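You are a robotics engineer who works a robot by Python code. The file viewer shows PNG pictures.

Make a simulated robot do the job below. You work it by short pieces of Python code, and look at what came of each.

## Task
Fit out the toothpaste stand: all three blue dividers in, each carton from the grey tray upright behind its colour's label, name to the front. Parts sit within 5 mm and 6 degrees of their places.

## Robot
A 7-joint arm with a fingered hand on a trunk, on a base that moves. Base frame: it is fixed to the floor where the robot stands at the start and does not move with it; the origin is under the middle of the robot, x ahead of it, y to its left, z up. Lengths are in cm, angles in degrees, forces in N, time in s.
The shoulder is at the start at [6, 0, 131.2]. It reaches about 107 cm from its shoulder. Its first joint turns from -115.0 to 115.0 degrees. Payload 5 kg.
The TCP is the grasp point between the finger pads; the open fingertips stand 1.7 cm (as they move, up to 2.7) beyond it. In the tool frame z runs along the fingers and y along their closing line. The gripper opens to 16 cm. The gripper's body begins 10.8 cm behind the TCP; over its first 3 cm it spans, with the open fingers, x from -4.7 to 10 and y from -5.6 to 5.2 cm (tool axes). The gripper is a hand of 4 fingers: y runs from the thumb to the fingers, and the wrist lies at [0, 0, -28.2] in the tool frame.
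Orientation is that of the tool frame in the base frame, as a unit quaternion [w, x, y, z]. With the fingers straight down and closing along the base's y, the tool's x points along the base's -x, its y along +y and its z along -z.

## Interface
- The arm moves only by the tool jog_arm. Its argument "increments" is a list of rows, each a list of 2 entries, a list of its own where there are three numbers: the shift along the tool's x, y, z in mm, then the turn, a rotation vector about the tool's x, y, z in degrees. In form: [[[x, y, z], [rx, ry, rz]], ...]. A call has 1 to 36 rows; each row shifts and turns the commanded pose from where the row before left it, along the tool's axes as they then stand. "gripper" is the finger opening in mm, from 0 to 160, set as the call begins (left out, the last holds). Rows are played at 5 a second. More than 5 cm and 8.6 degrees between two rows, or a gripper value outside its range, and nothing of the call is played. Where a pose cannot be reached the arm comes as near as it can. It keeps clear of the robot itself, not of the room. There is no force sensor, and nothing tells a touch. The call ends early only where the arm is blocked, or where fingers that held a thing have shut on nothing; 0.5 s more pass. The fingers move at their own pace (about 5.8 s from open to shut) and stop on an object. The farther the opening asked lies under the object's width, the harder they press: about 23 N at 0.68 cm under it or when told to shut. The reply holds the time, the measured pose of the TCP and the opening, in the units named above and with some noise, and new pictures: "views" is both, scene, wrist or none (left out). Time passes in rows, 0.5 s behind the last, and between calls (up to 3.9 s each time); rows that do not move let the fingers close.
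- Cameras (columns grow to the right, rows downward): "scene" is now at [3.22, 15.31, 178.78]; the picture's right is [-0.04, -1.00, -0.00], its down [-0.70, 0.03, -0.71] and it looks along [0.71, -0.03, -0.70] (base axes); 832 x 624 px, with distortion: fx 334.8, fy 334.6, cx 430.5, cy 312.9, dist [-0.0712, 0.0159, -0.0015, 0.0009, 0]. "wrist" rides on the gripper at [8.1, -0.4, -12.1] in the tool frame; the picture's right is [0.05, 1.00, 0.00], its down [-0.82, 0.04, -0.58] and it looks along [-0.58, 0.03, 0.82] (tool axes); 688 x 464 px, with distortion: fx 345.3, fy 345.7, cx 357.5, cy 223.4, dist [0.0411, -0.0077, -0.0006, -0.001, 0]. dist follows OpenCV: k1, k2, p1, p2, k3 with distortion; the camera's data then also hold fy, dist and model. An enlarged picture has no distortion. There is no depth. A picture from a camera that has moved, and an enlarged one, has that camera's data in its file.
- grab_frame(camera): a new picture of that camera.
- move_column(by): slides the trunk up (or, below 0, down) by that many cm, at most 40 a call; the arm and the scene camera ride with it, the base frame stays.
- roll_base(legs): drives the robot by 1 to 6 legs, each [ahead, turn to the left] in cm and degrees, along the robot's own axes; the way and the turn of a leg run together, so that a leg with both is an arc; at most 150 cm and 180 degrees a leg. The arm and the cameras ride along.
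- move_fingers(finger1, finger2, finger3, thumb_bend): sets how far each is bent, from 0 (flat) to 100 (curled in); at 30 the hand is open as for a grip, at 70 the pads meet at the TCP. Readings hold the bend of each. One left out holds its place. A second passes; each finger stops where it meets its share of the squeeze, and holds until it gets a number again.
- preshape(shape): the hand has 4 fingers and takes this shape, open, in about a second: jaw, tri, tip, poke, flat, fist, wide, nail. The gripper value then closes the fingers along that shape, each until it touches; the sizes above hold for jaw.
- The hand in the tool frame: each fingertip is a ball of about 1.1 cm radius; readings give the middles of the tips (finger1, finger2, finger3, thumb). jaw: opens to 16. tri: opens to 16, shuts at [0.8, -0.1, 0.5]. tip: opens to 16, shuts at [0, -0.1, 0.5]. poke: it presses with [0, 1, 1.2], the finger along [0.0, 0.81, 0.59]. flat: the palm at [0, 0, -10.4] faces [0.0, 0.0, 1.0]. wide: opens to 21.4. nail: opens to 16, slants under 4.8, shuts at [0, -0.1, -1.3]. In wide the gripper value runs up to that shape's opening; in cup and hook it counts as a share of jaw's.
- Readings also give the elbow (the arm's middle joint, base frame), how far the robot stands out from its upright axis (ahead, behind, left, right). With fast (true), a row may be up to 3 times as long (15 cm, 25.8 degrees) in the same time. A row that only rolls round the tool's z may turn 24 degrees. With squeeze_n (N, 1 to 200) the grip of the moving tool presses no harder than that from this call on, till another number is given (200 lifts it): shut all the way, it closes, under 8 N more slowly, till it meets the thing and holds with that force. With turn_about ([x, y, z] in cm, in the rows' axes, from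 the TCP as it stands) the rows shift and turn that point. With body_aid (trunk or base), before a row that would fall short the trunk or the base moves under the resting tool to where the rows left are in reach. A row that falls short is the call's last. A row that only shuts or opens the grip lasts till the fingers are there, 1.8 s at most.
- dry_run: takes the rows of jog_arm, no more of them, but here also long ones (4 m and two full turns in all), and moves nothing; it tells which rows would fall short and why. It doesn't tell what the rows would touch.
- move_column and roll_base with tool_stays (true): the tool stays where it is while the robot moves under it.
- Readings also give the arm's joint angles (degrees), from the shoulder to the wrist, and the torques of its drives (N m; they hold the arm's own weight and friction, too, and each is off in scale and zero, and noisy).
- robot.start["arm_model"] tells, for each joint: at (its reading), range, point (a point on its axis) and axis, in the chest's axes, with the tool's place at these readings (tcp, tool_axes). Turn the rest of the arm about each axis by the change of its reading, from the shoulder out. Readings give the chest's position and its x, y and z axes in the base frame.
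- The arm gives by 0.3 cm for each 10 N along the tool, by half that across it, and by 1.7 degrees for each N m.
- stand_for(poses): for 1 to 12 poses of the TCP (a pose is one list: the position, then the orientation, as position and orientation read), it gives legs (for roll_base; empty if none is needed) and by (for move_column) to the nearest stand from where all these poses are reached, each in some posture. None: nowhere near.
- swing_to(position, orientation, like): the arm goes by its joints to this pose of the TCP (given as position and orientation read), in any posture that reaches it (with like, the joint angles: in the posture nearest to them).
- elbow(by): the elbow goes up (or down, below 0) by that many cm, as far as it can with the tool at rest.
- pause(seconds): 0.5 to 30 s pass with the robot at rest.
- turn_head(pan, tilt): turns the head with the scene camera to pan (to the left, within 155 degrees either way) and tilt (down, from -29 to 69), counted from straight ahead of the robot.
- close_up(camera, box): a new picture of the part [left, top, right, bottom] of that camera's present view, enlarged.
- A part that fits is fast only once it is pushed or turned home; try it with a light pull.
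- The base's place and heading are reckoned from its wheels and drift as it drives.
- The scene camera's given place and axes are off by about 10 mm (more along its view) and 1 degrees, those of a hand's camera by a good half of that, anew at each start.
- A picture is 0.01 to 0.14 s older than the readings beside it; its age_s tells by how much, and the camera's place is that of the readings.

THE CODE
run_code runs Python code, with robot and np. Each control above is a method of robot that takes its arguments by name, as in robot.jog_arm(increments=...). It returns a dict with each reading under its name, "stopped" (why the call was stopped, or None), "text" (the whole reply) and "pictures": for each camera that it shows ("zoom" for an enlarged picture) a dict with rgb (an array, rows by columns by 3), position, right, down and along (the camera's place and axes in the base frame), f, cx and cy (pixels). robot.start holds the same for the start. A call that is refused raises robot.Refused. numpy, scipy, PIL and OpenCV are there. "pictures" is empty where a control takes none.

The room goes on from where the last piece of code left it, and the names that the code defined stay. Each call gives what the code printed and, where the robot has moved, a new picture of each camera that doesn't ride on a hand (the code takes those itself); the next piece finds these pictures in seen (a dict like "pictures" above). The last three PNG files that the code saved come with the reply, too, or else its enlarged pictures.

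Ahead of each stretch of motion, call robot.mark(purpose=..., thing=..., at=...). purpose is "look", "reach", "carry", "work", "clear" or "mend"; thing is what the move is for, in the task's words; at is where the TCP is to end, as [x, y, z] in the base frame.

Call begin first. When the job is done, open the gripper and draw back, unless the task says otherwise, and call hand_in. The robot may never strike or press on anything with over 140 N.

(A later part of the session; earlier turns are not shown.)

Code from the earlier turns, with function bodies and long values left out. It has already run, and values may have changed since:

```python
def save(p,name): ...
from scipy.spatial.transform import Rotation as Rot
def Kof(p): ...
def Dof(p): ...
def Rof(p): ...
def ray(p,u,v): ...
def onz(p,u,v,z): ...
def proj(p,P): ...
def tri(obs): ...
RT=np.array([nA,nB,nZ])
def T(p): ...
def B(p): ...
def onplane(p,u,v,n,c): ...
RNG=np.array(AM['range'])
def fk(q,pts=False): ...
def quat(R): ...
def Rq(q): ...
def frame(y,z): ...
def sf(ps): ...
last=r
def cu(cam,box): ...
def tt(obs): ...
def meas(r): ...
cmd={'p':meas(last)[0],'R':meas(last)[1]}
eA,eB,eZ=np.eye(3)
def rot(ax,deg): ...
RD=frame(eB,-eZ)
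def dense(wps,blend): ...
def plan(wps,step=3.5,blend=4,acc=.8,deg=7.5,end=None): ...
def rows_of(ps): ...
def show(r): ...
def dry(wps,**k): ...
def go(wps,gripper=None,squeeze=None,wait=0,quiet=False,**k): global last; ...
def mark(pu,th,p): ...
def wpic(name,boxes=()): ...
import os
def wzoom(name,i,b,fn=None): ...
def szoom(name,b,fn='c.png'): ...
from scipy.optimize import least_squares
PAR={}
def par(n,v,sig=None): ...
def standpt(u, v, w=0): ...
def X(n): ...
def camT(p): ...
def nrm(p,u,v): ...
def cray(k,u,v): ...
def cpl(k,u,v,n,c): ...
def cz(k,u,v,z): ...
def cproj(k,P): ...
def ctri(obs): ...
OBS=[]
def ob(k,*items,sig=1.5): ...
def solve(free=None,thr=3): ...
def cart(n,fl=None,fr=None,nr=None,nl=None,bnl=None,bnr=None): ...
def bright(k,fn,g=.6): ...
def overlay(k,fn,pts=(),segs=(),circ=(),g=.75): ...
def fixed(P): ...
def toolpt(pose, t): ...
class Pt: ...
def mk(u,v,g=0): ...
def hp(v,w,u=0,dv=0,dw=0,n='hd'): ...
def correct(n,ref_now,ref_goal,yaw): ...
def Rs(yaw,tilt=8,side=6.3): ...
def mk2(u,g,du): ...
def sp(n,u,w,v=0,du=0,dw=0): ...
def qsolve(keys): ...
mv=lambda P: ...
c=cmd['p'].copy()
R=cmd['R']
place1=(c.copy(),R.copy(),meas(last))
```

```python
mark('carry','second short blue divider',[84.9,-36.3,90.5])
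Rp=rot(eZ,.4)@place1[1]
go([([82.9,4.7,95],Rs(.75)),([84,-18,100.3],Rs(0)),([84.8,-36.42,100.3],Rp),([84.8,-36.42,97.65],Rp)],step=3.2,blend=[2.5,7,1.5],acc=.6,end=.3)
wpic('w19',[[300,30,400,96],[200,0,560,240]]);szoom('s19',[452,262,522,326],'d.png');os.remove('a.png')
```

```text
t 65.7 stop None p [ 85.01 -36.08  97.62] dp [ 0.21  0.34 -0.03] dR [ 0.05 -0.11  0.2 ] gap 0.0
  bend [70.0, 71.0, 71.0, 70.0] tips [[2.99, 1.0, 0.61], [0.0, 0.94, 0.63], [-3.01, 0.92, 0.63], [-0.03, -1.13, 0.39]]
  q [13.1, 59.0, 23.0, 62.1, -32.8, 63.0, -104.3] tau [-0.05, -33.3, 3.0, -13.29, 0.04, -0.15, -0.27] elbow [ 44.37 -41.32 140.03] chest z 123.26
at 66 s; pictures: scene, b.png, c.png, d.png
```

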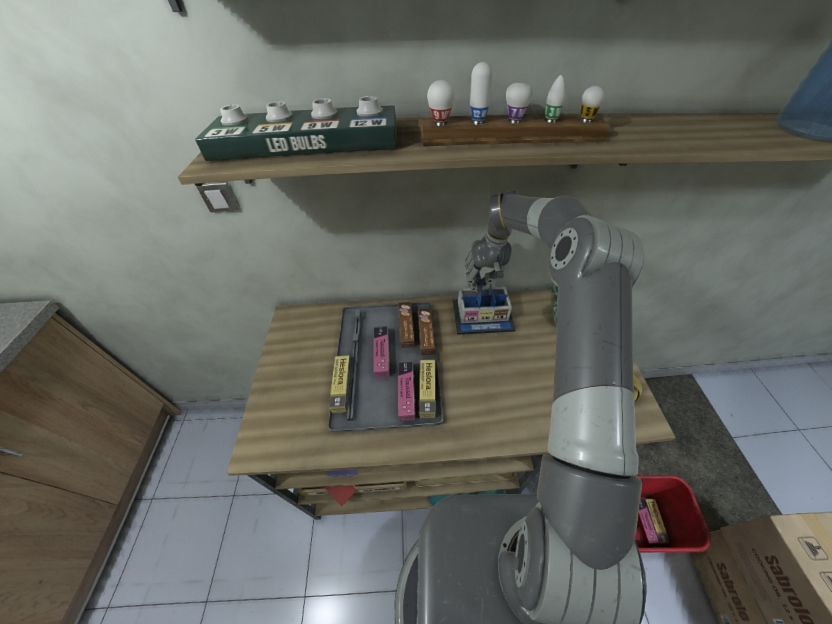

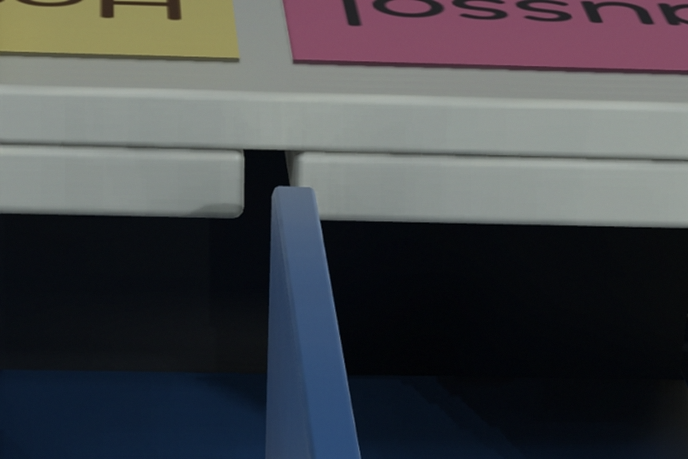

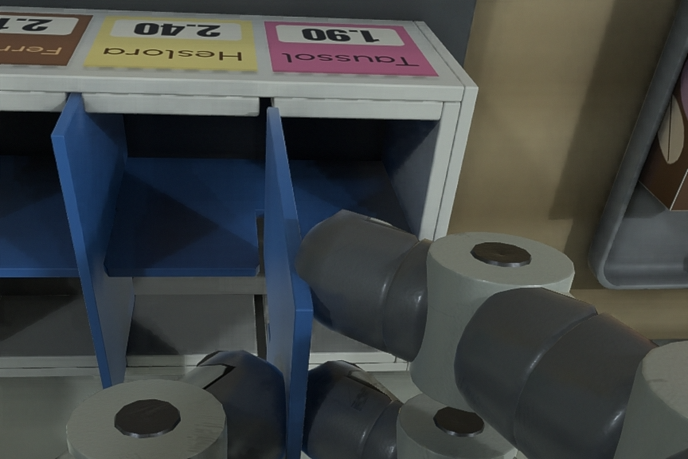

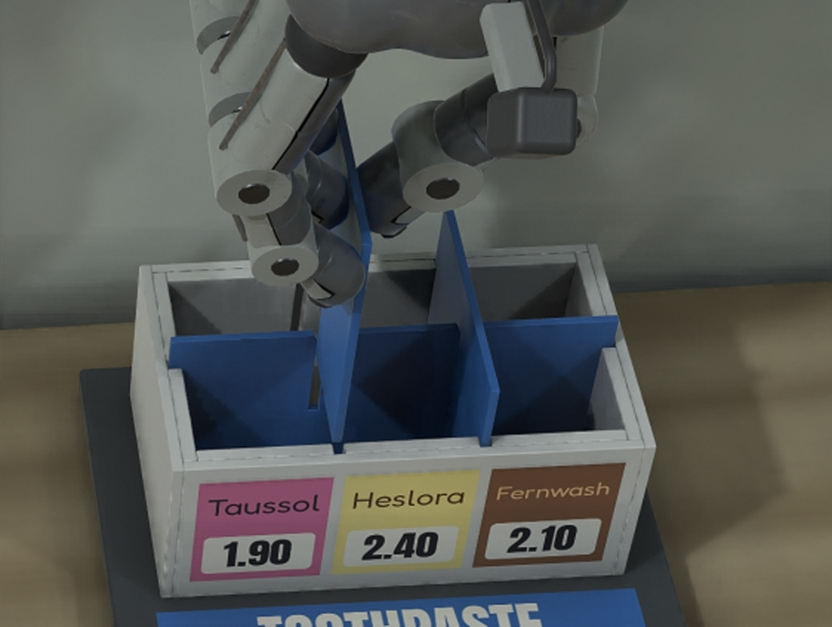

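```python
c=cmd['p'].copy();R=rot(eZ,.2)@cmd['R']
go([(c+[.02,-.13,-.1],R),(c+[.02,-.13,-4.1],R)],step=.6,acc=.13,end=.15,blend=.1)
wpic('w20',[[280,40,420,200]]);szoom('s20',[452,262,522,326]);
```

```text
t 68.1 stop None p [ 85.21 -36.27  93.7 ] dp [0.39 0.28 0.15] dR [ 0.05 -0.11  0.  ] gap 0.0
  bend [71.0, 71.0, 70.0, 70.0] tips [[3.01, 0.94, 0.5], [0.0, 0.94, 0.63], [-3.01, 0.92, 0.63], [-0.03, -1.13, 0.39]]
  q [13.1, 62.3, 22.6, 61.9, -32.5, 59.4, -103.3] tau [0.7, -35.01, 2.04, -12.72, -0.04, -0.27, -0.28] elbow [ 45.21 -41.54 138.07] chest z 123.26
at 68 s; pictures: scene, a.png, b.png, c.png
```

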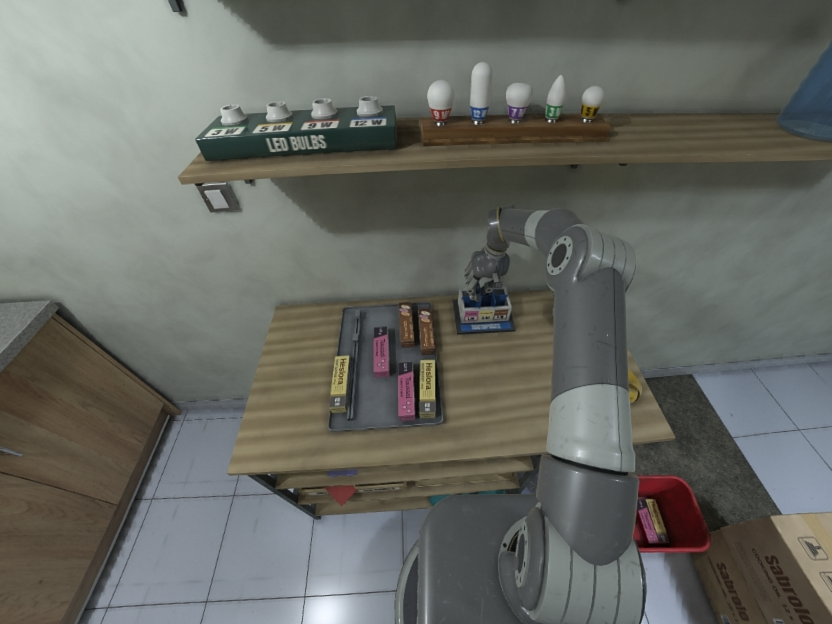

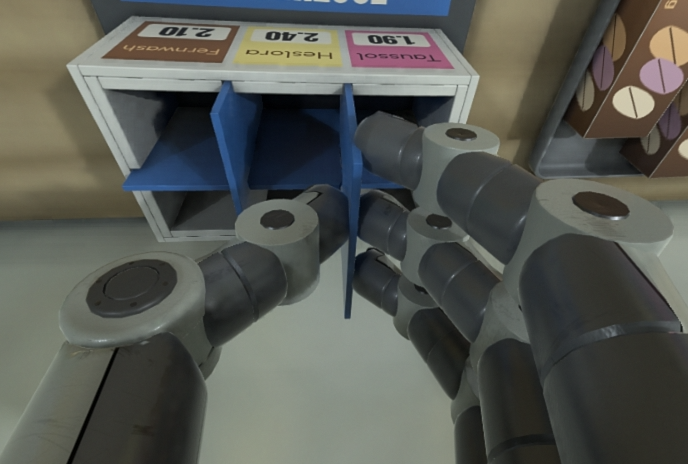

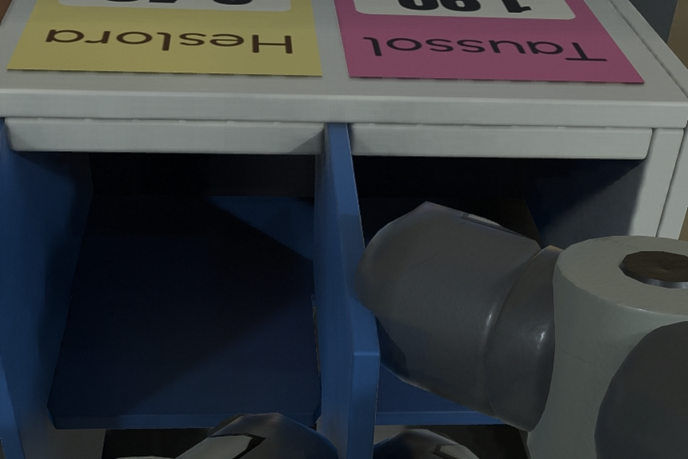

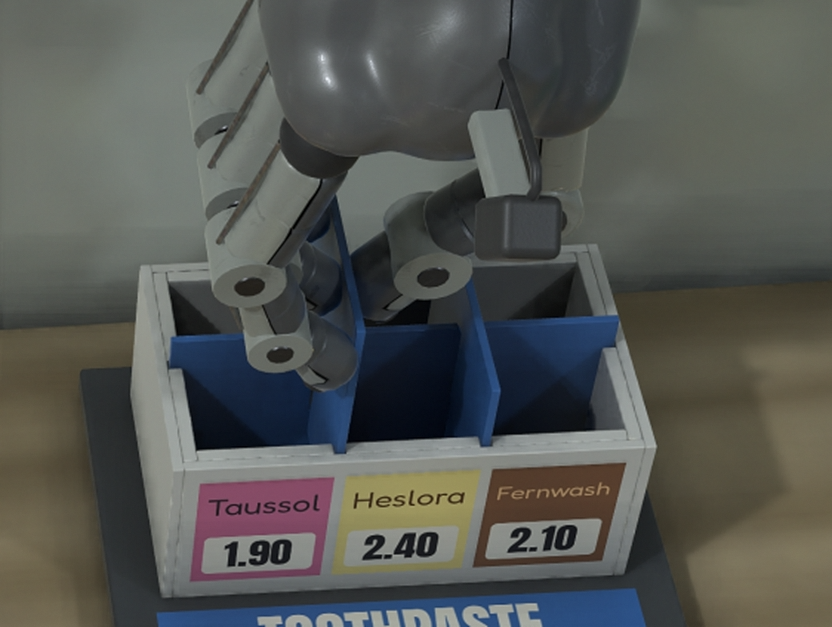

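```python
c=cmd['p'].copy();R=cmd['R']
go([(c+[0,0,-3.25],R)],step=.6,acc=.2,end=.12)
wpic('w21',[[280,60,420,220]]);szoom('s21',[452,262,522,326],'b.png');szoom('s21t',[320,295,460,435],'c.png');
```

```text
t 70.1 stop None p [ 85.07 -36.36  90.48] dp [0.25 0.19 0.18] dR [ 0.03 -0.23 -0.01] gap 0.0
  bend [71.0, 71.0, 70.0, 70.0] tips [[3.01, 0.94, 0.5], [0.0, 0.94, 0.63], [-3.01, 0.92, 0.63], [-0.03, -1.13, 0.39]]
  q [12.8, 65.1, 22.2, 61.5, -32.4, 56.5, -102.4] tau [2.87, -32.51, 1.5, -9.94, -0.39, 0.29, -0.26] elbow [ 45.84 -41.74 136.25] chest z 123.27
at 70 s; pictures: scene, a.png, b.png, c.png
```

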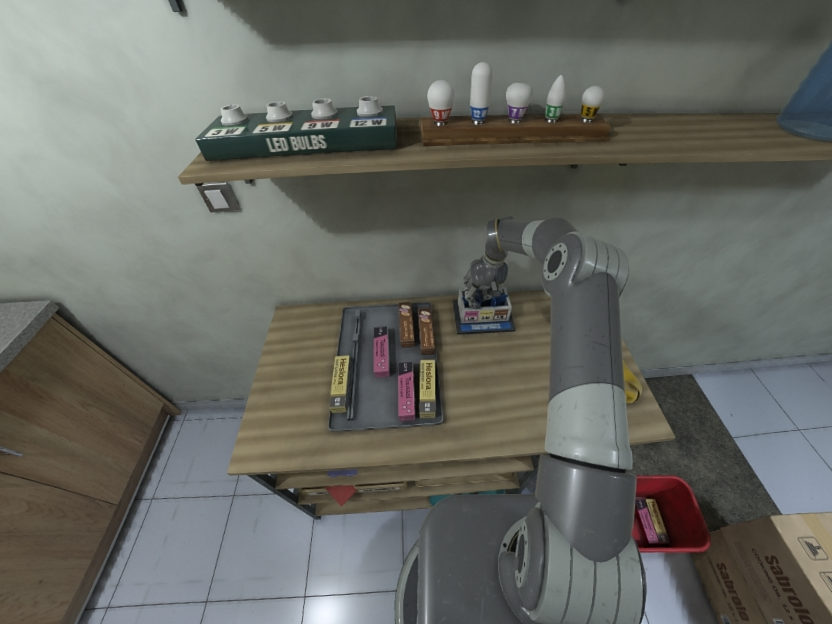

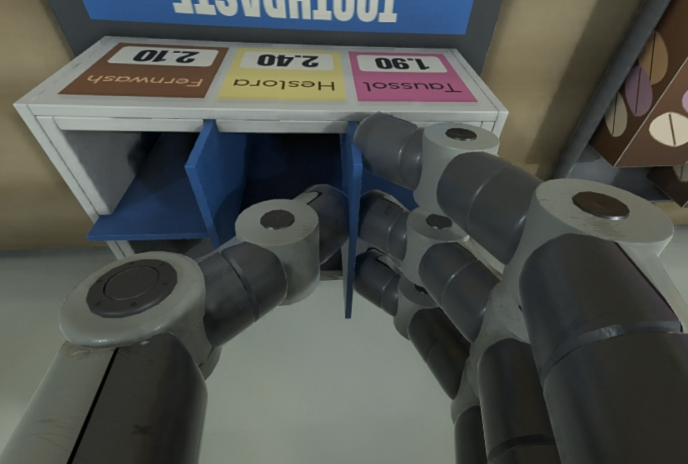

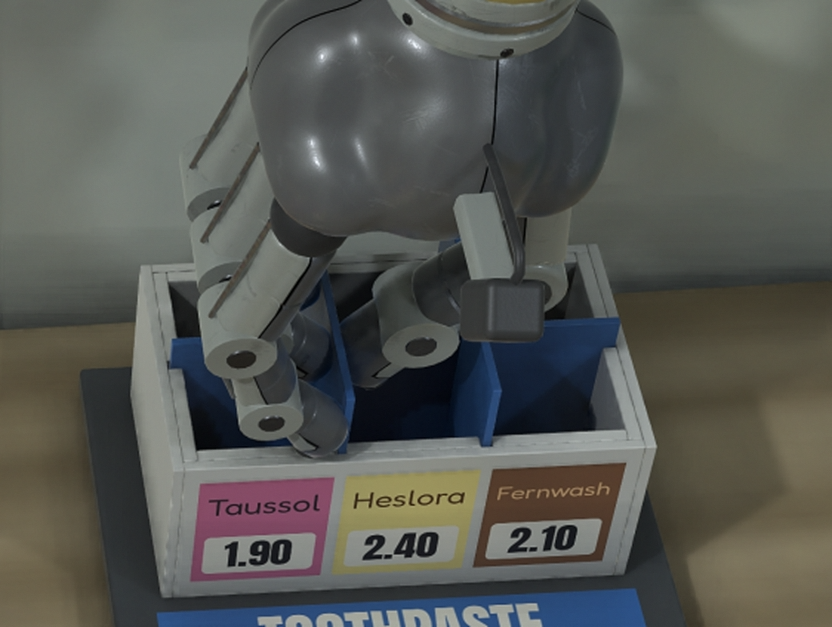

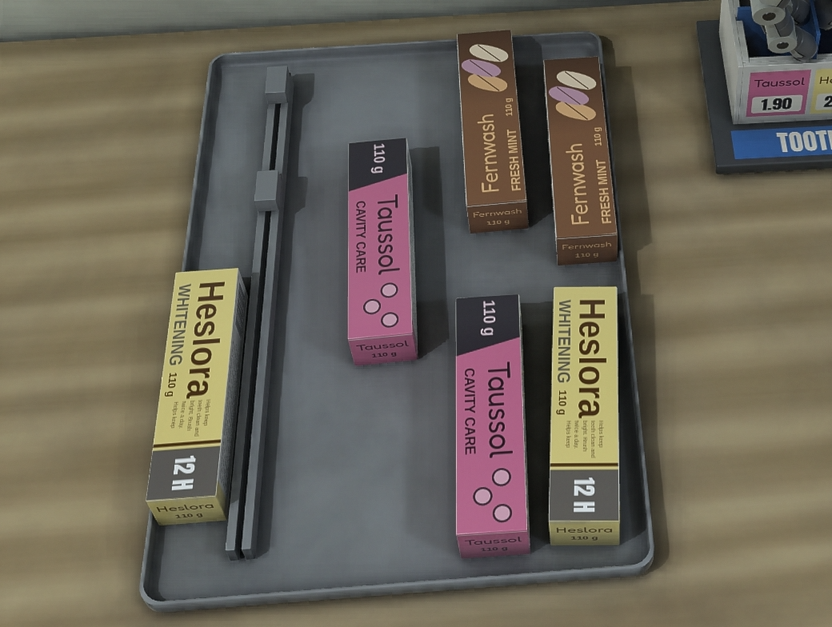

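```python
print('step',cpl('A_st',307,203,eA,90.5),cpl('A_st',450,196,eA,90.5),'front edge',cpl('A_st',400,280,eA,86.62))
print('step wrist',cpl('w13_2',259,208,eA,90.48),cpl('w12_0',263,398,eA,90.48))
print('rack top',ctri([('w2_2',392,64),('A_d2',385,486)]),ctri([('w2_2',368,62),('A_d2',399,486)]))
RB=frame(-eB,-eZ)
def RBt(pitch,yaw=0,side=0): return rot(eZ,yaw)@rot(eB,-pitch)@rot(eA,-side)@RB
c=cmd['p'];up=(c+[0,0,6],cmd['R'])
def dry2(wps):
    print(robot.dry_run(increments=rows_of([(np.array(p,float),R) for p,R in wps]))['text'])
print('A');dry2([up,([74,-3.5,92],RD),([74,-3.5,83.7],RD),([74,-3.5,92],RD),([78,-20,104],rot(eB,-50)@RD),([87.5,-33.8,106],rot(eB,-90)@RD),([87.5,-33.8,96],rot(eB,-90)@RD)])
print('B');dry2([up,([78,-20,96],rot(eZ,-90)@RD),([74,-3.5,92],RB),([74,-3.5,83.7],RB),([74,-3.5,92],RB),([78,-20,104],RBt(50)),([87.5,-33.8,106],RBt(90)),([87.5,-33.8,96],RBt(90))])
def ik(p,R,q,j3=None,it=60):
    ch=np.array(last['chest position']);C=np.array(last['chest axes'])
    pc=C@(B(p)-ch);Rc=C@RT.T@R;q=np.array(q,float)
    def f(x):
        a,b=fk(x);return np.r_[a-pc,np.degrees(Rot.from_matrix(b@Rc.T).as_rotvec())*.5,(x-q)*.002,0 if j3 is None else (x[2]-j3)*.02]
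    s=least_squares(f,np.clip(q,RNG[:,0]+.01,RNG[:,1]-.01),bounds=(RNG[:,0],RNG[:,1]),max_nfev=it);return s.x,np.linalg.norm(s.fun[:6])
def fkT(q):
    ch=np.array(last['chest position']);C=np.array(last['chest axes']);p,R,P=fk(q,True)
    return T(ch+C.T@p),RT@C.T@R,np.array([T(ch+C.T@x) for x in P])
print(fkT(last['joint angles'])[0])
print(ik([74,-3.5,92],RB,[-20,55,20,70,-30,60,120],20))
print(ik([87.5,-33.8,106],RBt(90),[10,55,20,100,20,-60,90],20))
print(ik([87.5,-33.8,106],RBt(90),[10,55,20,100,-160,60,-90],20))
```

```text
step [ 90.5  -36.34  84.55] [ 90.5  -41.29  84.52] front edge [ 86.62 -38.89  84.65]
step wrist [ 90.48 -41.47  84.56] [ 90.48 -41.32  84.57]
rack top (array([49.01,  4.23, 82.47]), [0.02, 0.02]) (array([49.  ,  3.73, 82.41]), [0.02, 0.02])
A
every row is in reach
fingertips at the last pose, as now bent (base frame): [[93.8, 6.5, 93.1], [93.9, 6.5, 96.1], [93.9, 6.5, 99.1], [94.6, 4.6, 96.1]]
B
every row is in reach
fingertips at the last pose, as now bent (base frame): [[94.6, 4.8, 99.1], [94.7, 4.9, 96.1], [94.7, 4.9, 93.1], [93.7, 6.6, 96.1]]
[ 85.12 -36.41  90.49]
(array([-17.84,  61.5 ,  19.92,  64.78, -39.19,  66.91, 107.24]), np.float64(0.00044957336859776737))
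(array([ 14.79,  57.15,  20.06, 108.52,  17.32, -85.49, 100.27]), np.float64(0.00045770642054465964))
(array([ -63.07,  124.24,  -87.13,  107.24, -164.  ,   54.15,   -6.75]), np.float64(1.4317268243421999))
at 70 s; pictures: scene
```

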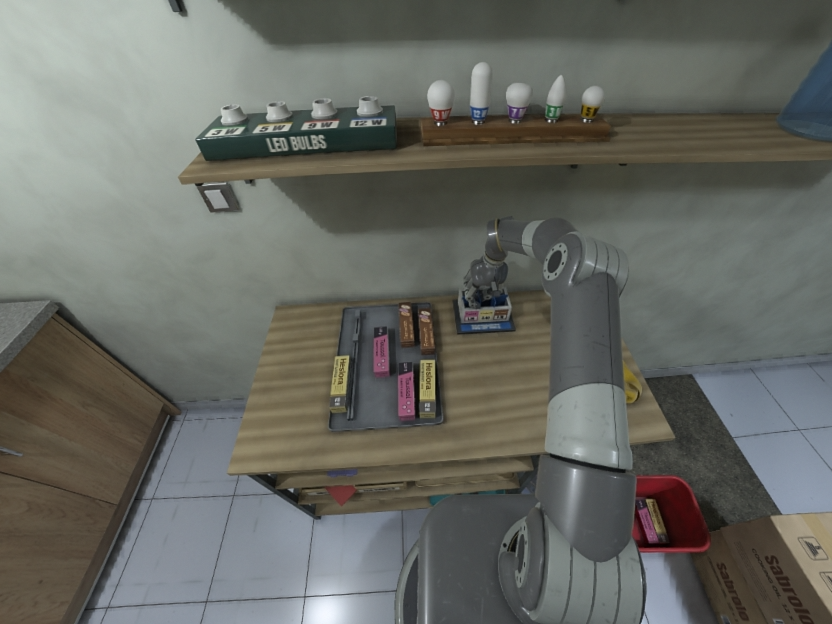

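```python
c=cmd['p'].copy();R=cmd['R']
mark('clear','second short blue divider',c+[0,0,4])
go([(c+[0,0,.15],R)],gripper=14,wait=3,quiet=True)
def gpt(n,h,depth,dv=0):
    c_=PAR[n];d=PAR['cdim'];return np.array([c_[0],c_[1],d[3]-depth])+rot(eZ,c_[2])@np.array([h-d[0]/2,dv,0])
Rg=RBt(0,PAR['T1'][2],1.5);pg=gpt('T1',11.5,1.25)-.5*Rg[:,2];print(pg,Rg[:,2])
go([(c+[0,0,2.5],R)],step=1.5,acc=.8,end=1.5,quiet=True)
mark('reach','pink Taussol carton',pg)
go([(c+[-1,1.5,6],rot(eZ,-8)@R),([78,-20,95.5],rot(eZ,-90)@RD),([74.2,-4,91.5],rot(eZ,10)@Rg),(pg+[0,0,5],Rg)],gripper=55,step=3,blend=[3,8,3],acc=.8,deg=8.4)
wpic('w22',[[230,0,490,174],[230,230,490,404]]);
```

```text
[74.13 -3.48 83.43] [ 0.   -0.03 -1.  ]
t 77.8 stop None p [74.11 -3.4  88.51] dp [-0.03  0.09  0.08] dR [0.13 0.22 0.35] gap 5.35
  bend [56.0, 56.0, 56.0, 56.0] tips [[3.01, 3.83, 0.72], [0.05, 3.78, 0.78], [-3.04, 3.84, 0.64], [-0.03, -4.01, 0.37]]
  q [-38.1, 65.3, -17.9, 61.9, 0.3, 65.6, 85.1] tau [1.09, -35.01, -5.36, -11.9, -0.09, -0.07, -0.31] elbow [ 41.35 -12.83 135.81] chest z 123.21
at 78 s; pictures: scene, a.png, b.png, c.png
```

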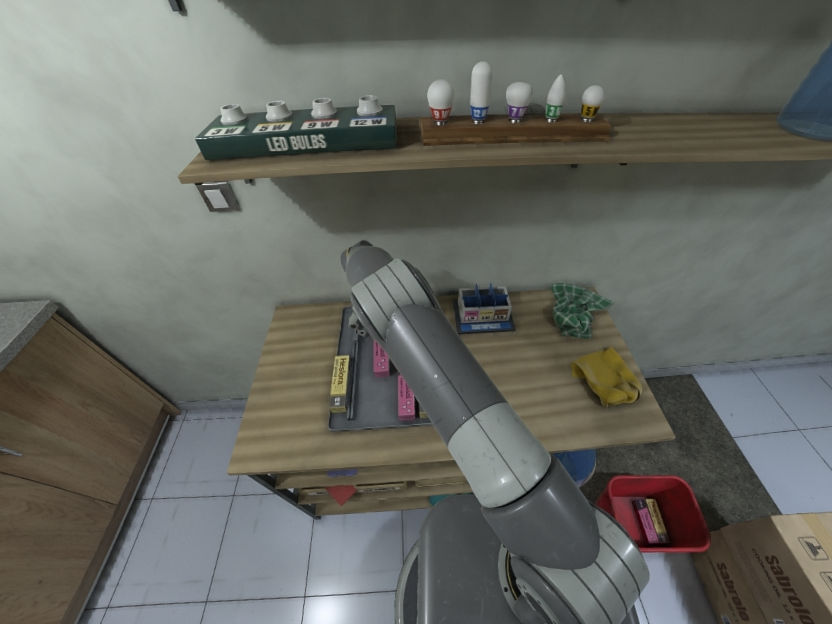

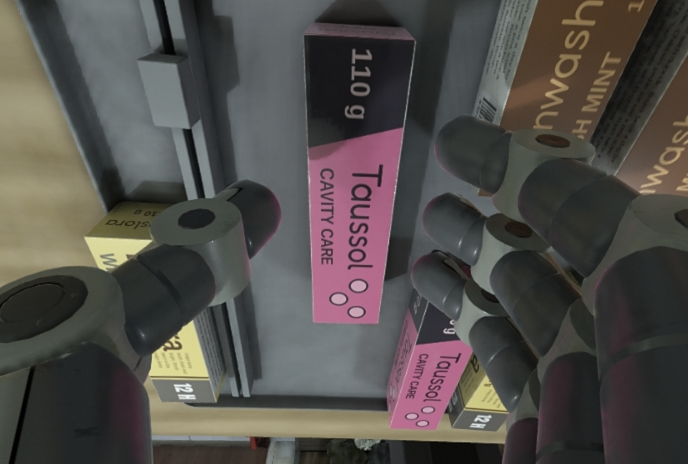

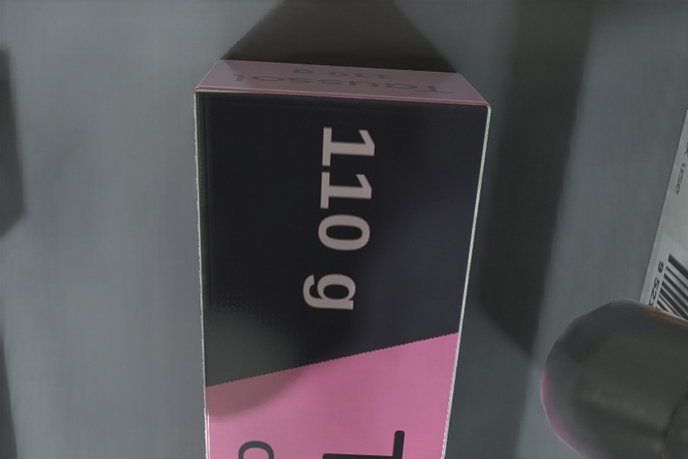

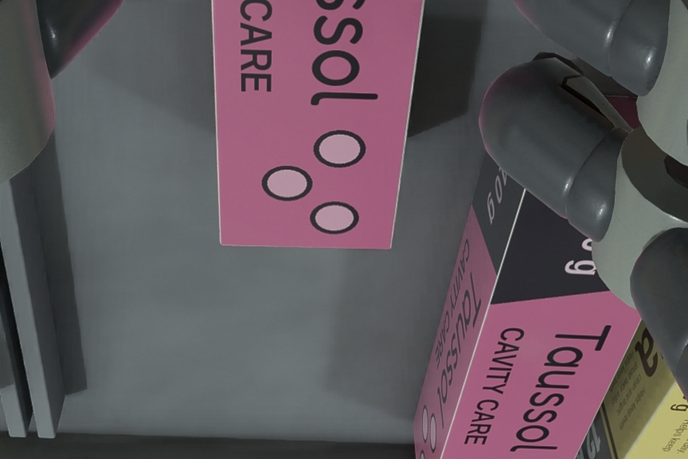

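```python
ob('w22_0',*cart('T1',(195,90),(491,106)));ob('w22_1',*cart('T1',None,None,(391,249),(220,244)))
ob('w22',*cart('H1',(84.5,236),None,(211,404),(161,402.5)),*cart('T2',None,None,(436,430),(389,427)),sig=.8)
qsolve(['cam_w','cam_s','stand','cdim','T1','T2','F1','F2','H1','H2'])
szoom('s22',[452,274,522,328],'a.png');
```

```text
cam_s [-0.28 -0.91  0.32 -0.84 -0.64  0.29] +- [0.19 0.19 0.11 0.11 0.1  0.06]
cam_w [ 0.28 -0.31  1.3  -0.06 -0.68 -0.08] +- [0.03 0.04 0.06 0.07 0.08 0.07]
stand [ 86.44 -38.81  -0.28  88.33  16.44   9.89   6.67] +- [0.04 0.03 0.09 0.08 0.04 0.04 0.04]
cdim [17.16  4.34  3.47 84.13] +- [0.03 0.01 0.04 0.07]
T1 [71.26 -3.62  2.64] +- [0.03 0.03 0.12]
T2 [ 56.79 -11.35   0.2 ] +- [0.03 0.03 0.13]
H1 [60.34  8.23  0.93] +- [0.03 0.04 0.1 ]
H2 [ 57.11 -17.6   -3.54] +- [0.03 0.04 0.15]
F1 [ 81.86 -11.74   2.32] +- [0.06 0.04 0.2 ]
F2 [ 78.52 -18.35   0.68] +- [0.05 0.04 0.19]
rms 0.6854940760645798
 off w22 ('H1', -1, -1, 0) (211, 404) [ 4.51 -1.1 ]
at 78 s; pictures: a.png
```

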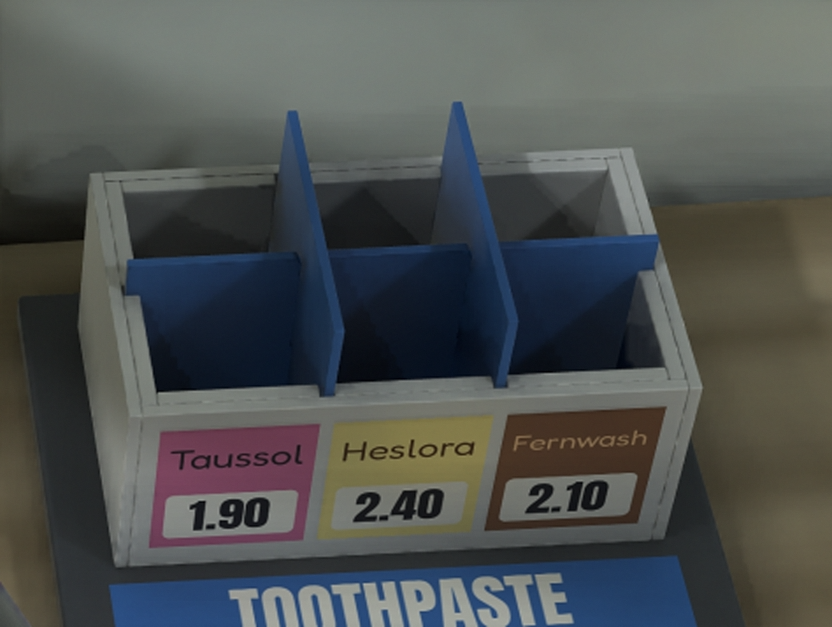

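```python
OBS[:]=[o for o in OBS if not(o[0]=='w22' and o[4]==(211,404))]
Rg=RBt(0,PAR['T1'][2]-.3,2);pg=gpt('T1',11.5,1.25)-.55*Rg[:,2]+[0,-.08,-.03]
go([(pg,Rg)],step=1.5,acc=.5,end=.3)
go([],gripper=0,squeeze=15,wait=2)
wpic('w23',[[230,0,490,174],[230,250,490,424]]);
```

```text
t 79.7 stop None p [74.44 -2.91 85.27] dp [0.26 0.63 1.87] dR [ 2.56 -0.6   0.78] gap 5.34
  bend [56.0, 56.0, 56.0, 56.0] tips [[3.01, 3.83, 0.72], [0.05, 3.78, 0.78], [-3.04, 3.84, 0.64], [0.05, -3.63, 0.2]]
  q [-37.0, 68.5, -16.3, 60.9, 3.0, 61.3, 85.5] tau [2.71, -11.44, -3.74, -2.28, -1.37, -1.66, -0.1] elbow [ 42.28 -13.11 133.74] chest z 123.16
t 82.5 stop None p [74.36 -3.04 85.22] dp [0.18 0.51 1.82] dR [ 2.23 -0.53  0.66] gap 2.72
  bend [71.0, 71.0, 71.0, 55.0] tips [[2.95, 0.74, 0.62], [0.02, 0.85, 0.53], [-2.99, 0.86, 0.56], [-0.01, -3.61, 0.17]]
  q [-37.1, 68.5, -16.5, 60.9, 2.8, 61.5, 85.6] tau [1.46, -11.61, -3.75, -3.5, -1.28, -1.2, -0.04] elbow [ 42.26 -12.91 134.24] chest z 123.14
at 83 s; pictures: scene, a.png, b.png, c.png
```

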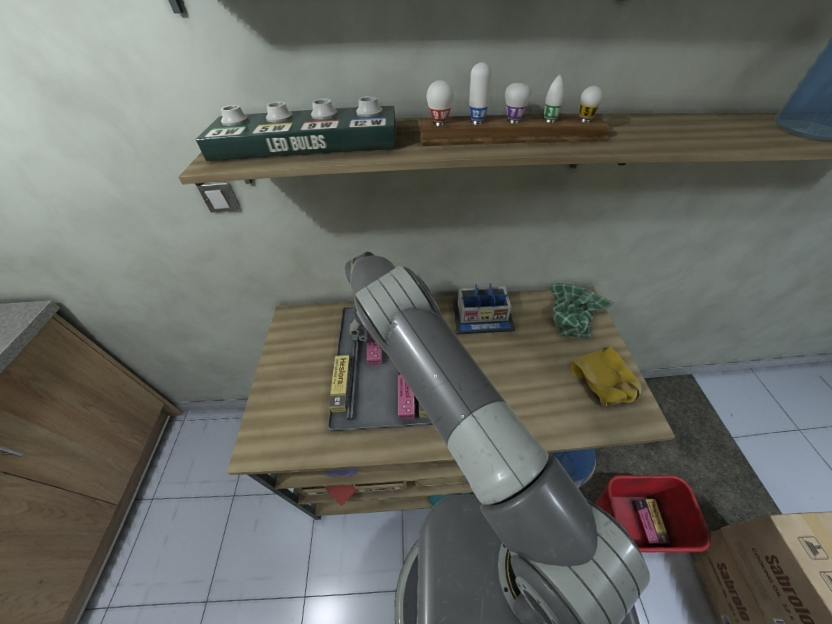

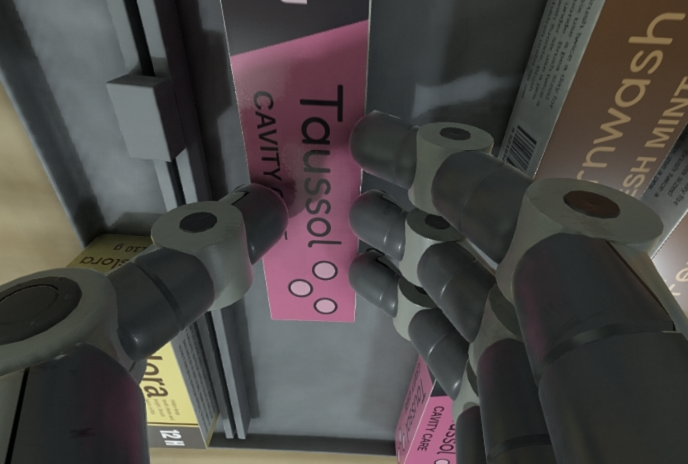

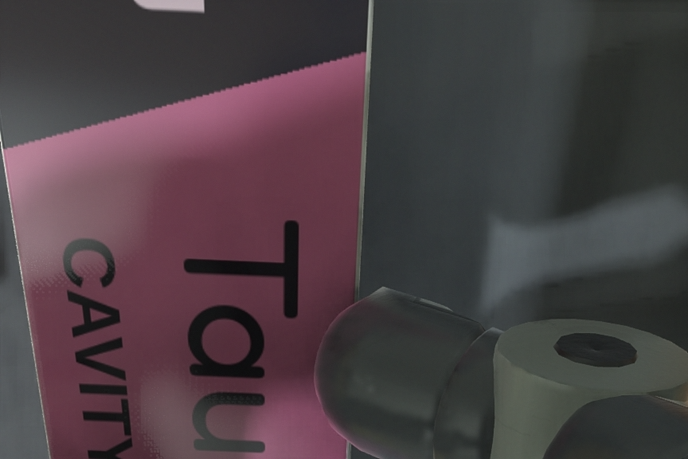

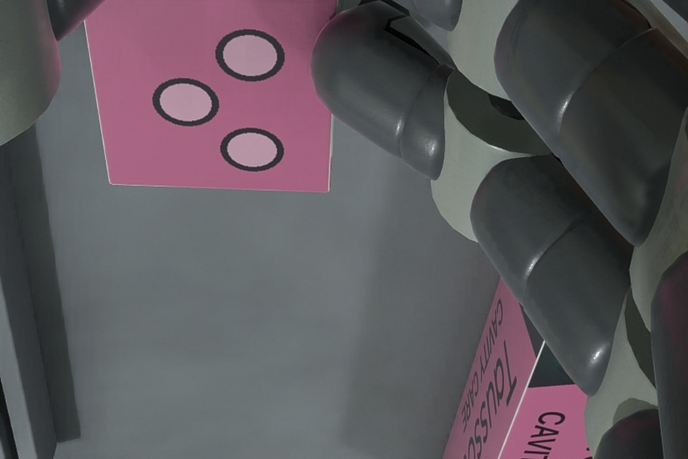

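```python
zt=84.13
nl,nr=cz('w23_1',109,183,zt),cz('w23_1',329,192,zt);l2,r2_=cz('w23_0',4,148,zt),cz('w23_0',369,52,zt)
print(nl,nr,l2,r2_);d=(l2-nl)/np.linalg.norm(l2-nl)+(r2_-nr)/np.linalg.norm(r2_-nr);d/=np.linalg.norm(d);print(np.degrees(np.arctan2(d[1],d[0])),(nl+nr)/2+d*8.58)
print('F1 left edge',cz('w23',535,180,zt),cz('w23',605,2,zt))
szoom('s23',[320,295,460,435],'a.png');szoom('s23b',[452,274,522,328],'b.png');
```

```text
[66.95  0.68 84.13] [67.18 -3.69 84.13] [79.47  1.41 84.13] [80.91 -2.85 84.13]
3.423918085592379 [75.63 -0.99 84.13]
F1 left edge [76.26 -9.82 84.13] [81.94 -9.53 84.13]
at 83 s; pictures: a.png, b.png
```

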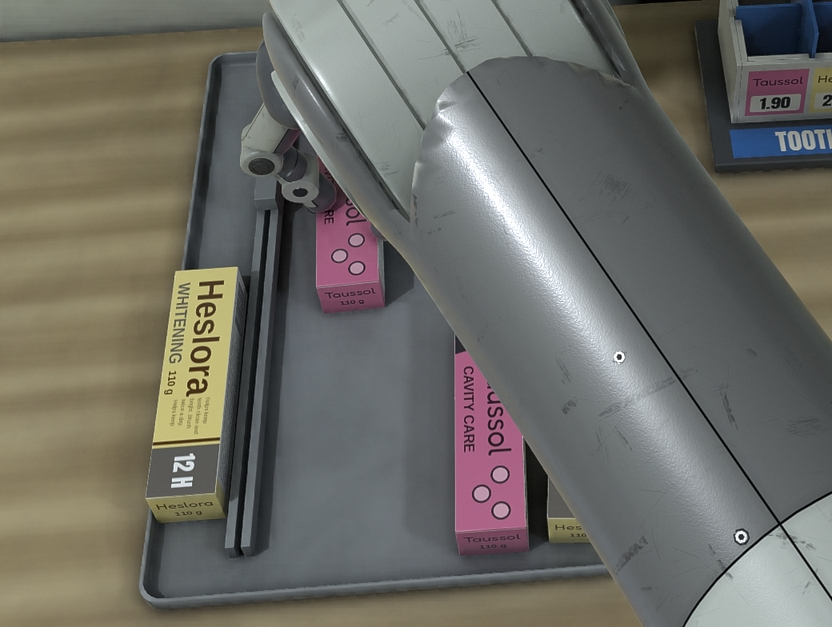

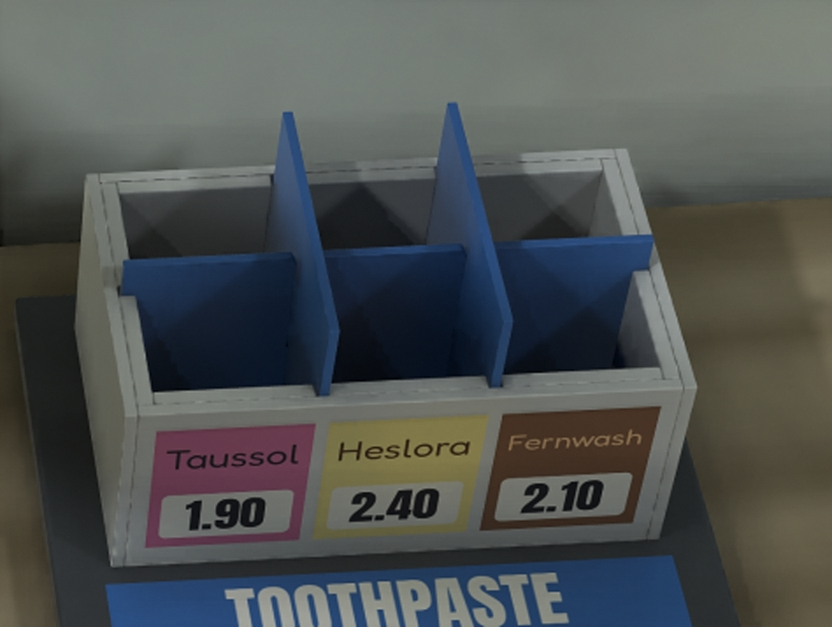

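```python
par('T1b',[75.63,-.99,3.4])
Rg=RBt(3,PAR['T1b'][2]-.3,2);pg=gpt('T1b',12.8,1.05)-.55*Rg[:,2]+[0,-.2,-.03];print(pg)
mark('mend','pink Taussol carton',pg)
go([(cmd['p']+[0,0,4.6],cmd['R']),(pg+[0,0,4.4],Rg),(pg+[0,0,3.2],Rg)],gripper=54,step=1.5,acc=.6,blend=1.5,wait=1)
wpic('w24',[[100,0,490,260],[230,230,490,404]]);
```

```text
[79.81 -0.92 83.6 ]
t 85.0 stop None p [79.87 -0.65 86.96] dp [0.06 0.28 0.16] dR [0.1  0.17 0.45] gap 5.5
  bend [57.0, 57.0, 56.0, 56.0] tips [[3.01, 3.68, 0.63], [0.04, 3.7, 0.67], [-2.99, 3.74, 0.6], [0.0, -4.02, 0.42]]
  q [-36.2, 77.1, -19.6, 39.9, -2.5, 74.2, 85.7] tau [-0.71, -36.18, -3.63, -12.95, -0.3, -0.18, -0.39] elbow [ 43.5  -13.04 128.12] chest z 123.18
at 85 s; pictures: scene, a.png, b.png, c.png
```

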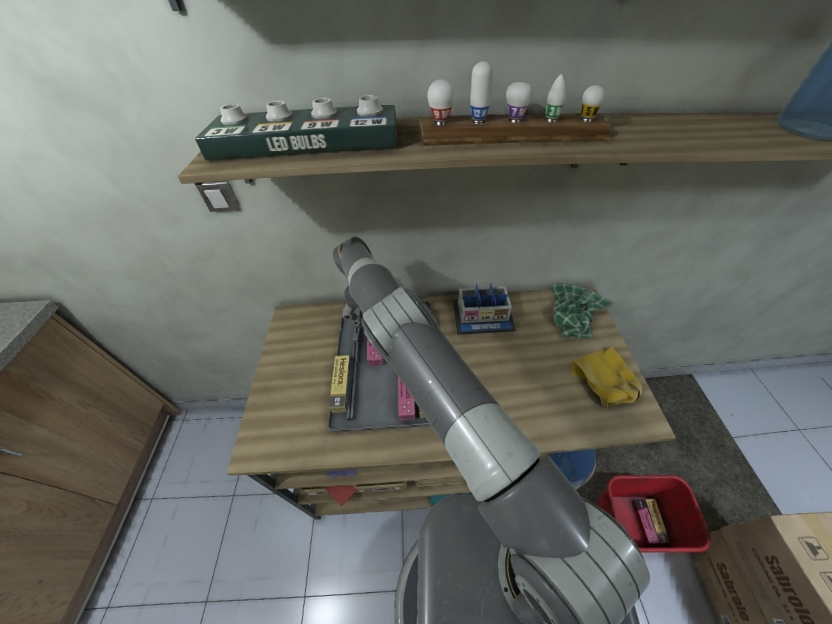

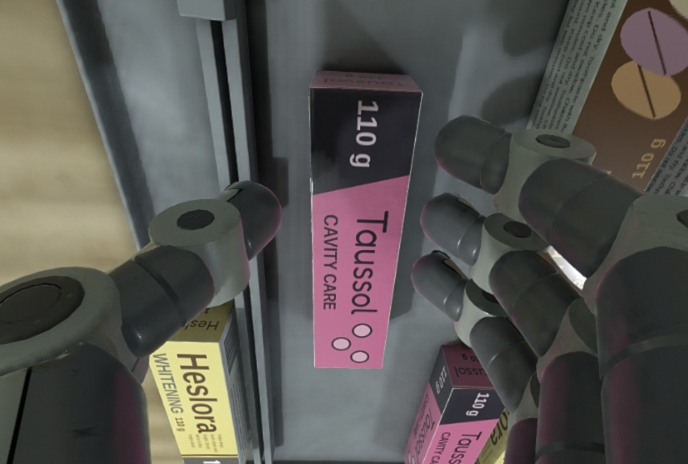

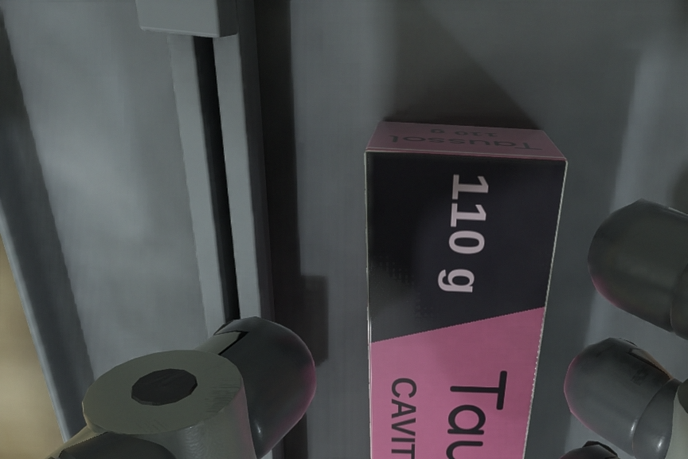

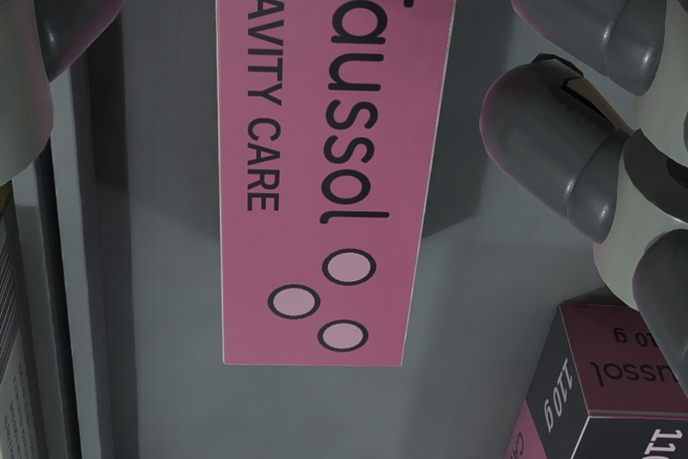

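```python
cs=[cz('w24_0',364,150,zt),cz('w24_0',567,159,zt),cz('w24_1',402,366,zt),cz('w24_1',223,364,zt)];print(cs)
def cfit(cs):
    d=cs[0]+cs[1]-cs[2]-cs[3];m=sum(cs)/4;return [m[0],m[1],np.degrees(np.arctan2(d[1],d[0]))]
PAR['T1b']=np.array(cfit(cs));print(PAR['T1b'],'rail',cz('w24_0',256,300,82.45))
pg=gpt('T1b',12.8,1.05)-.55*Rg[:,2]+[-.05,-.33,-.08];print(pg)
go([(pg,Rg)],step=1.0,acc=.4,end=.3)
assert meas(last)[0][2]-cmd['p'][2]<.4
go([],gripper=0,squeeze=15,wait=2)
wpic('w25',[[230,0,490,174],[230,280,490,454]]);
```

```text
[array([83.97,  1.42, 84.13]), array([84.23, -2.94, 84.13]), array([67.05, -3.87, 84.13]), array([66.81,  0.51, 84.13])]
[75.52 -1.22  3.05] rail [79.46  4.36 82.45]
[79.65 -1.31 83.55]
t 86.5 stop None p [79.7  -1.18 83.69] dp [0.04 0.13 0.14] dR [0.1  0.17 0.45] gap 5.5
  bend [57.0, 57.0, 56.0, 56.0] tips [[3.01, 3.68, 0.63], [0.04, 3.7, 0.67], [-2.99, 3.74, 0.6], [0.0, -4.02, 0.42]]
  q [-35.7, 79.7, -19.1, 39.6, -1.5, 71.3, 86.6] tau [0.2, -37.08, -4.12, -12.71, -0.21, -0.15, -0.29] elbow [ 43.83 -13.11 126.52] chest z 123.18
t 88.0 stop None p [79.68 -1.15 83.69] dp [0.02 0.16 0.14] dR [0.1  0.17 0.45] gap 4.04
  bend [61.0, 61.0, 61.0, 59.0] tips [[2.99, 2.88, 0.67], [-0.02, 3.0, 0.61], [-3.03, 2.79, 0.53], [-0.03, -3.26, 0.37]]
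  q [-35.7, 79.7, -19.1, 39.6, -1.5, 71.2, 86.6] tau [0.19, -36.78, -4.42, -12.13, -0.36, -0.2, -0.28] elbow [ 43.83 -13.11 126.52] chest z 123.17
at 88 s; pictures: scene, a.png, b.png, c.png
```

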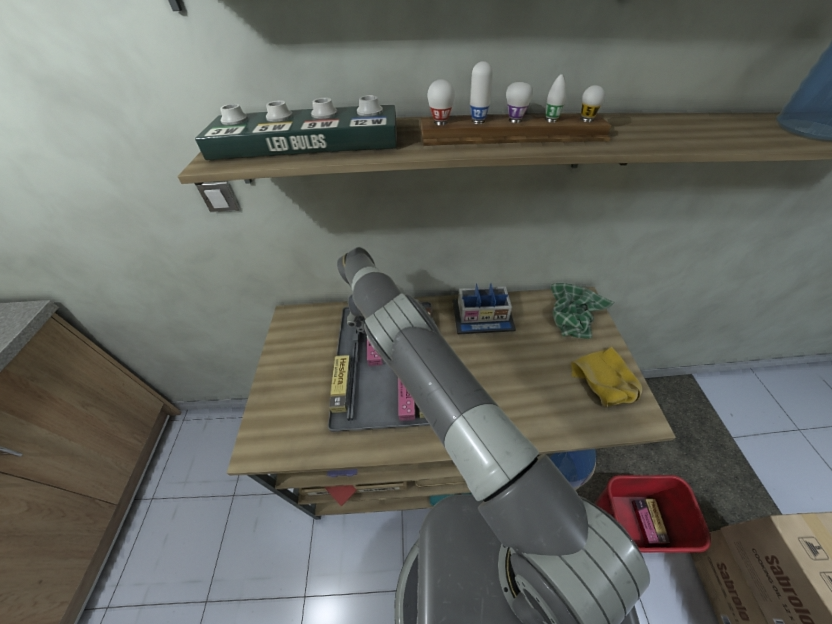

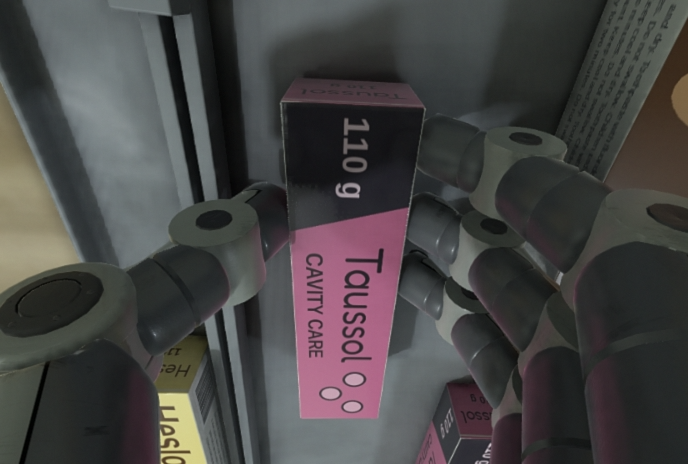

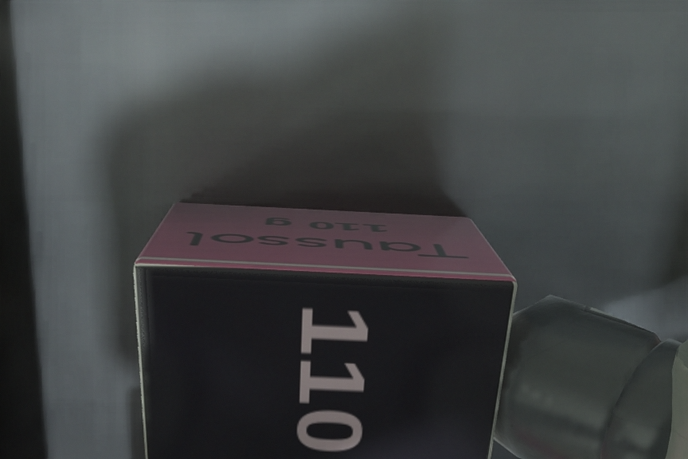

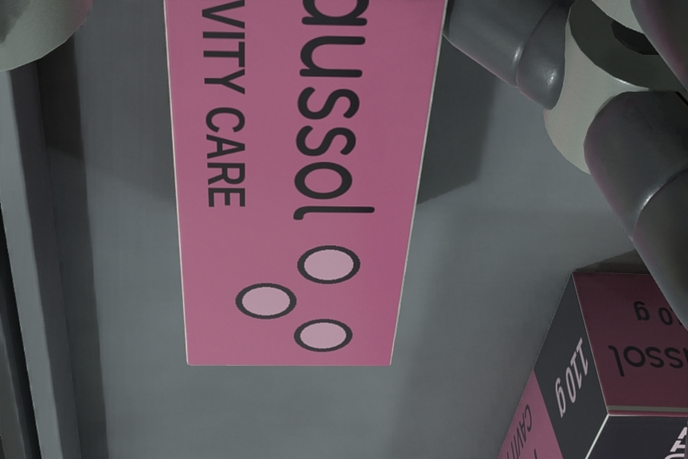

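```python
cs=[cz('w25_0',134,262,zt),cz('w25_0',517,281,zt),cz('w25_1',391,366,zt),cz('w25_1',187,366,zt)];print(cs,cfit(cs))
Lc,Wc,Dc=PAR['cdim'][:3]
def inhand_from_tray(cf):
    Rc=rot(eZ,cf[2])@np.array([-eZ,eB,eA]).T;pc=np.array([cf[0],cf[1],zt-Dc/2])-Rc[:,2]*Lc/2
    p,R=meas(last);return R.T@(pc-p),R.T@Rc
IH=inhand_from_tray(cfit(cs));print(IH[0])
def tool_for(pc,Rc,ih=None):
    ih=ih or IH;R=Rc@ih[1].T;return np.array(pc,float)-R@ih[0],R
def corners(p,R,ih=None):
    ih=ih or IH;return np.array([p+R@(ih[0]+ih[1]@np.array([u*Dc/2,v*Wc/2,w*Lc])) for w in(0,1) for u in(-1,1) for v in(1,-1)])
def pocket(row,col,z): # row 1 back, -1 front; col 1 left
    P=standpt(row*2.10,col*4.98);P[2]=z;return P
RS=rot(eZ,PAR['stand'][2])
def jac(q):
    p,R,_=fkT(q);J=np.zeros((6,7))
    for i in range(7):
        d=np.zeros(7);d[i]=.01;p2,R2,_=fkT(q+d);J[:3,i]=(p2-p)/.01;J[3:,i]=np.degrees(Rot.from_matrix(R2@R.T).as_rotvec())/.01*.5
    return p,R,J
def follow(ps,q=None,pr=3):
    q=np.array(last['joint angles'] if q is None else q,float)
    for k,(pt,Rt) in enumerate(ps):
        for it in range(6):
            p,R,J=jac(q);e=np.r_[pt-p,np.degrees(Rot.from_matrix(Rt@R.T).as_rotvec())*.5]
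            q=q+.6*J.T@np.linalg.solve(J@J.T+1e-4*np.eye(6),e)
        if k%pr==0 or k==len(ps)-1: print(k,q.round(0),'elbow',fkT(q)[2][3].round(0),'low',corners(pt,Rt)[:,2].min().round(1),corners(pt,Rt)[:4].mean(0).round(1))
    return q
hov=tool_for(pocket(1,1,92),RS)
wp=[(cmd['p']+[-.5,0,6],rot(eB,-4)@cmd['R']),([80,-17,102],RBt(55,0,2)),tool_for(pocket(1,1,94.5)+[-1,1,0],RS),hov]
ps=plan(wp,step=3.2,blend=[3,8,2],acc=.6,end=.35,deg=6.5);follow(ps);dry(wp,step=3.2,blend=[3,8,2],acc=.6,end=.35,deg=6.5)
```

```text
[array([84.01,  1.44, 84.13]), array([84.23, -2.89, 84.13]), array([67.05, -3.8 , 84.13]), array([66.78,  0.54, 84.13])] [np.float64(75.51578040808975), np.float64(-1.17603008133492), np.float64(3.0194177259772106)]
[-12.78  -0.33   0.65]
0 [-36.  78. -19.  42.  -1.  70.  87.] elbow [ 44. -13. 127.] low 81.0 [66.9 -1.7 82.7]
3 [-39.  68. -20.  57.   1.  60.  90.] elbow [ 41. -12. 135.] low 85.1 [66.7 -2.2 86.9]
6 [-45.  52. -25.  87.   8.  24. 100.] elbow [ 36. -12. 144.] low 86.8 [68.4 -8.  88.4]
9 [-50.  45. -31. 106.  16. -10. 110.] elbow [ 33. -12. 148.] low 88.7 [ 71.6 -14.1  90. ]
12 [-47.  47. -33. 116.  25. -44. 120.] elbow [ 34. -13. 147.] low 90.7 [ 77.2 -21.3  91.5]
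15 [-38.  55. -33. 115.  33. -73. 132.] elbow [ 39. -15. 143.] low 92.7 [ 83.6 -28.5  93.1]
18 [-32.  62. -32. 110.  40. -88. 139.] elbow [ 43. -18. 138.] low 93.7 [ 87.7 -32.9  93.7]
21 [-30.  65. -31. 107.  40. -89. 140.] elbow [ 44. -18. 137.] low 92.0 [ 88.6 -33.8  92. ]
22 rows; every row is in reach
fingertips at the last pose, as now bent (base frame): [[95.1, 2.6, 107.8], [95.3, 2.7, 104.8], [95.4, 2.8, 101.8], [92.7, 8.3, 104.8]]
at 88 s; pictures: scene
```

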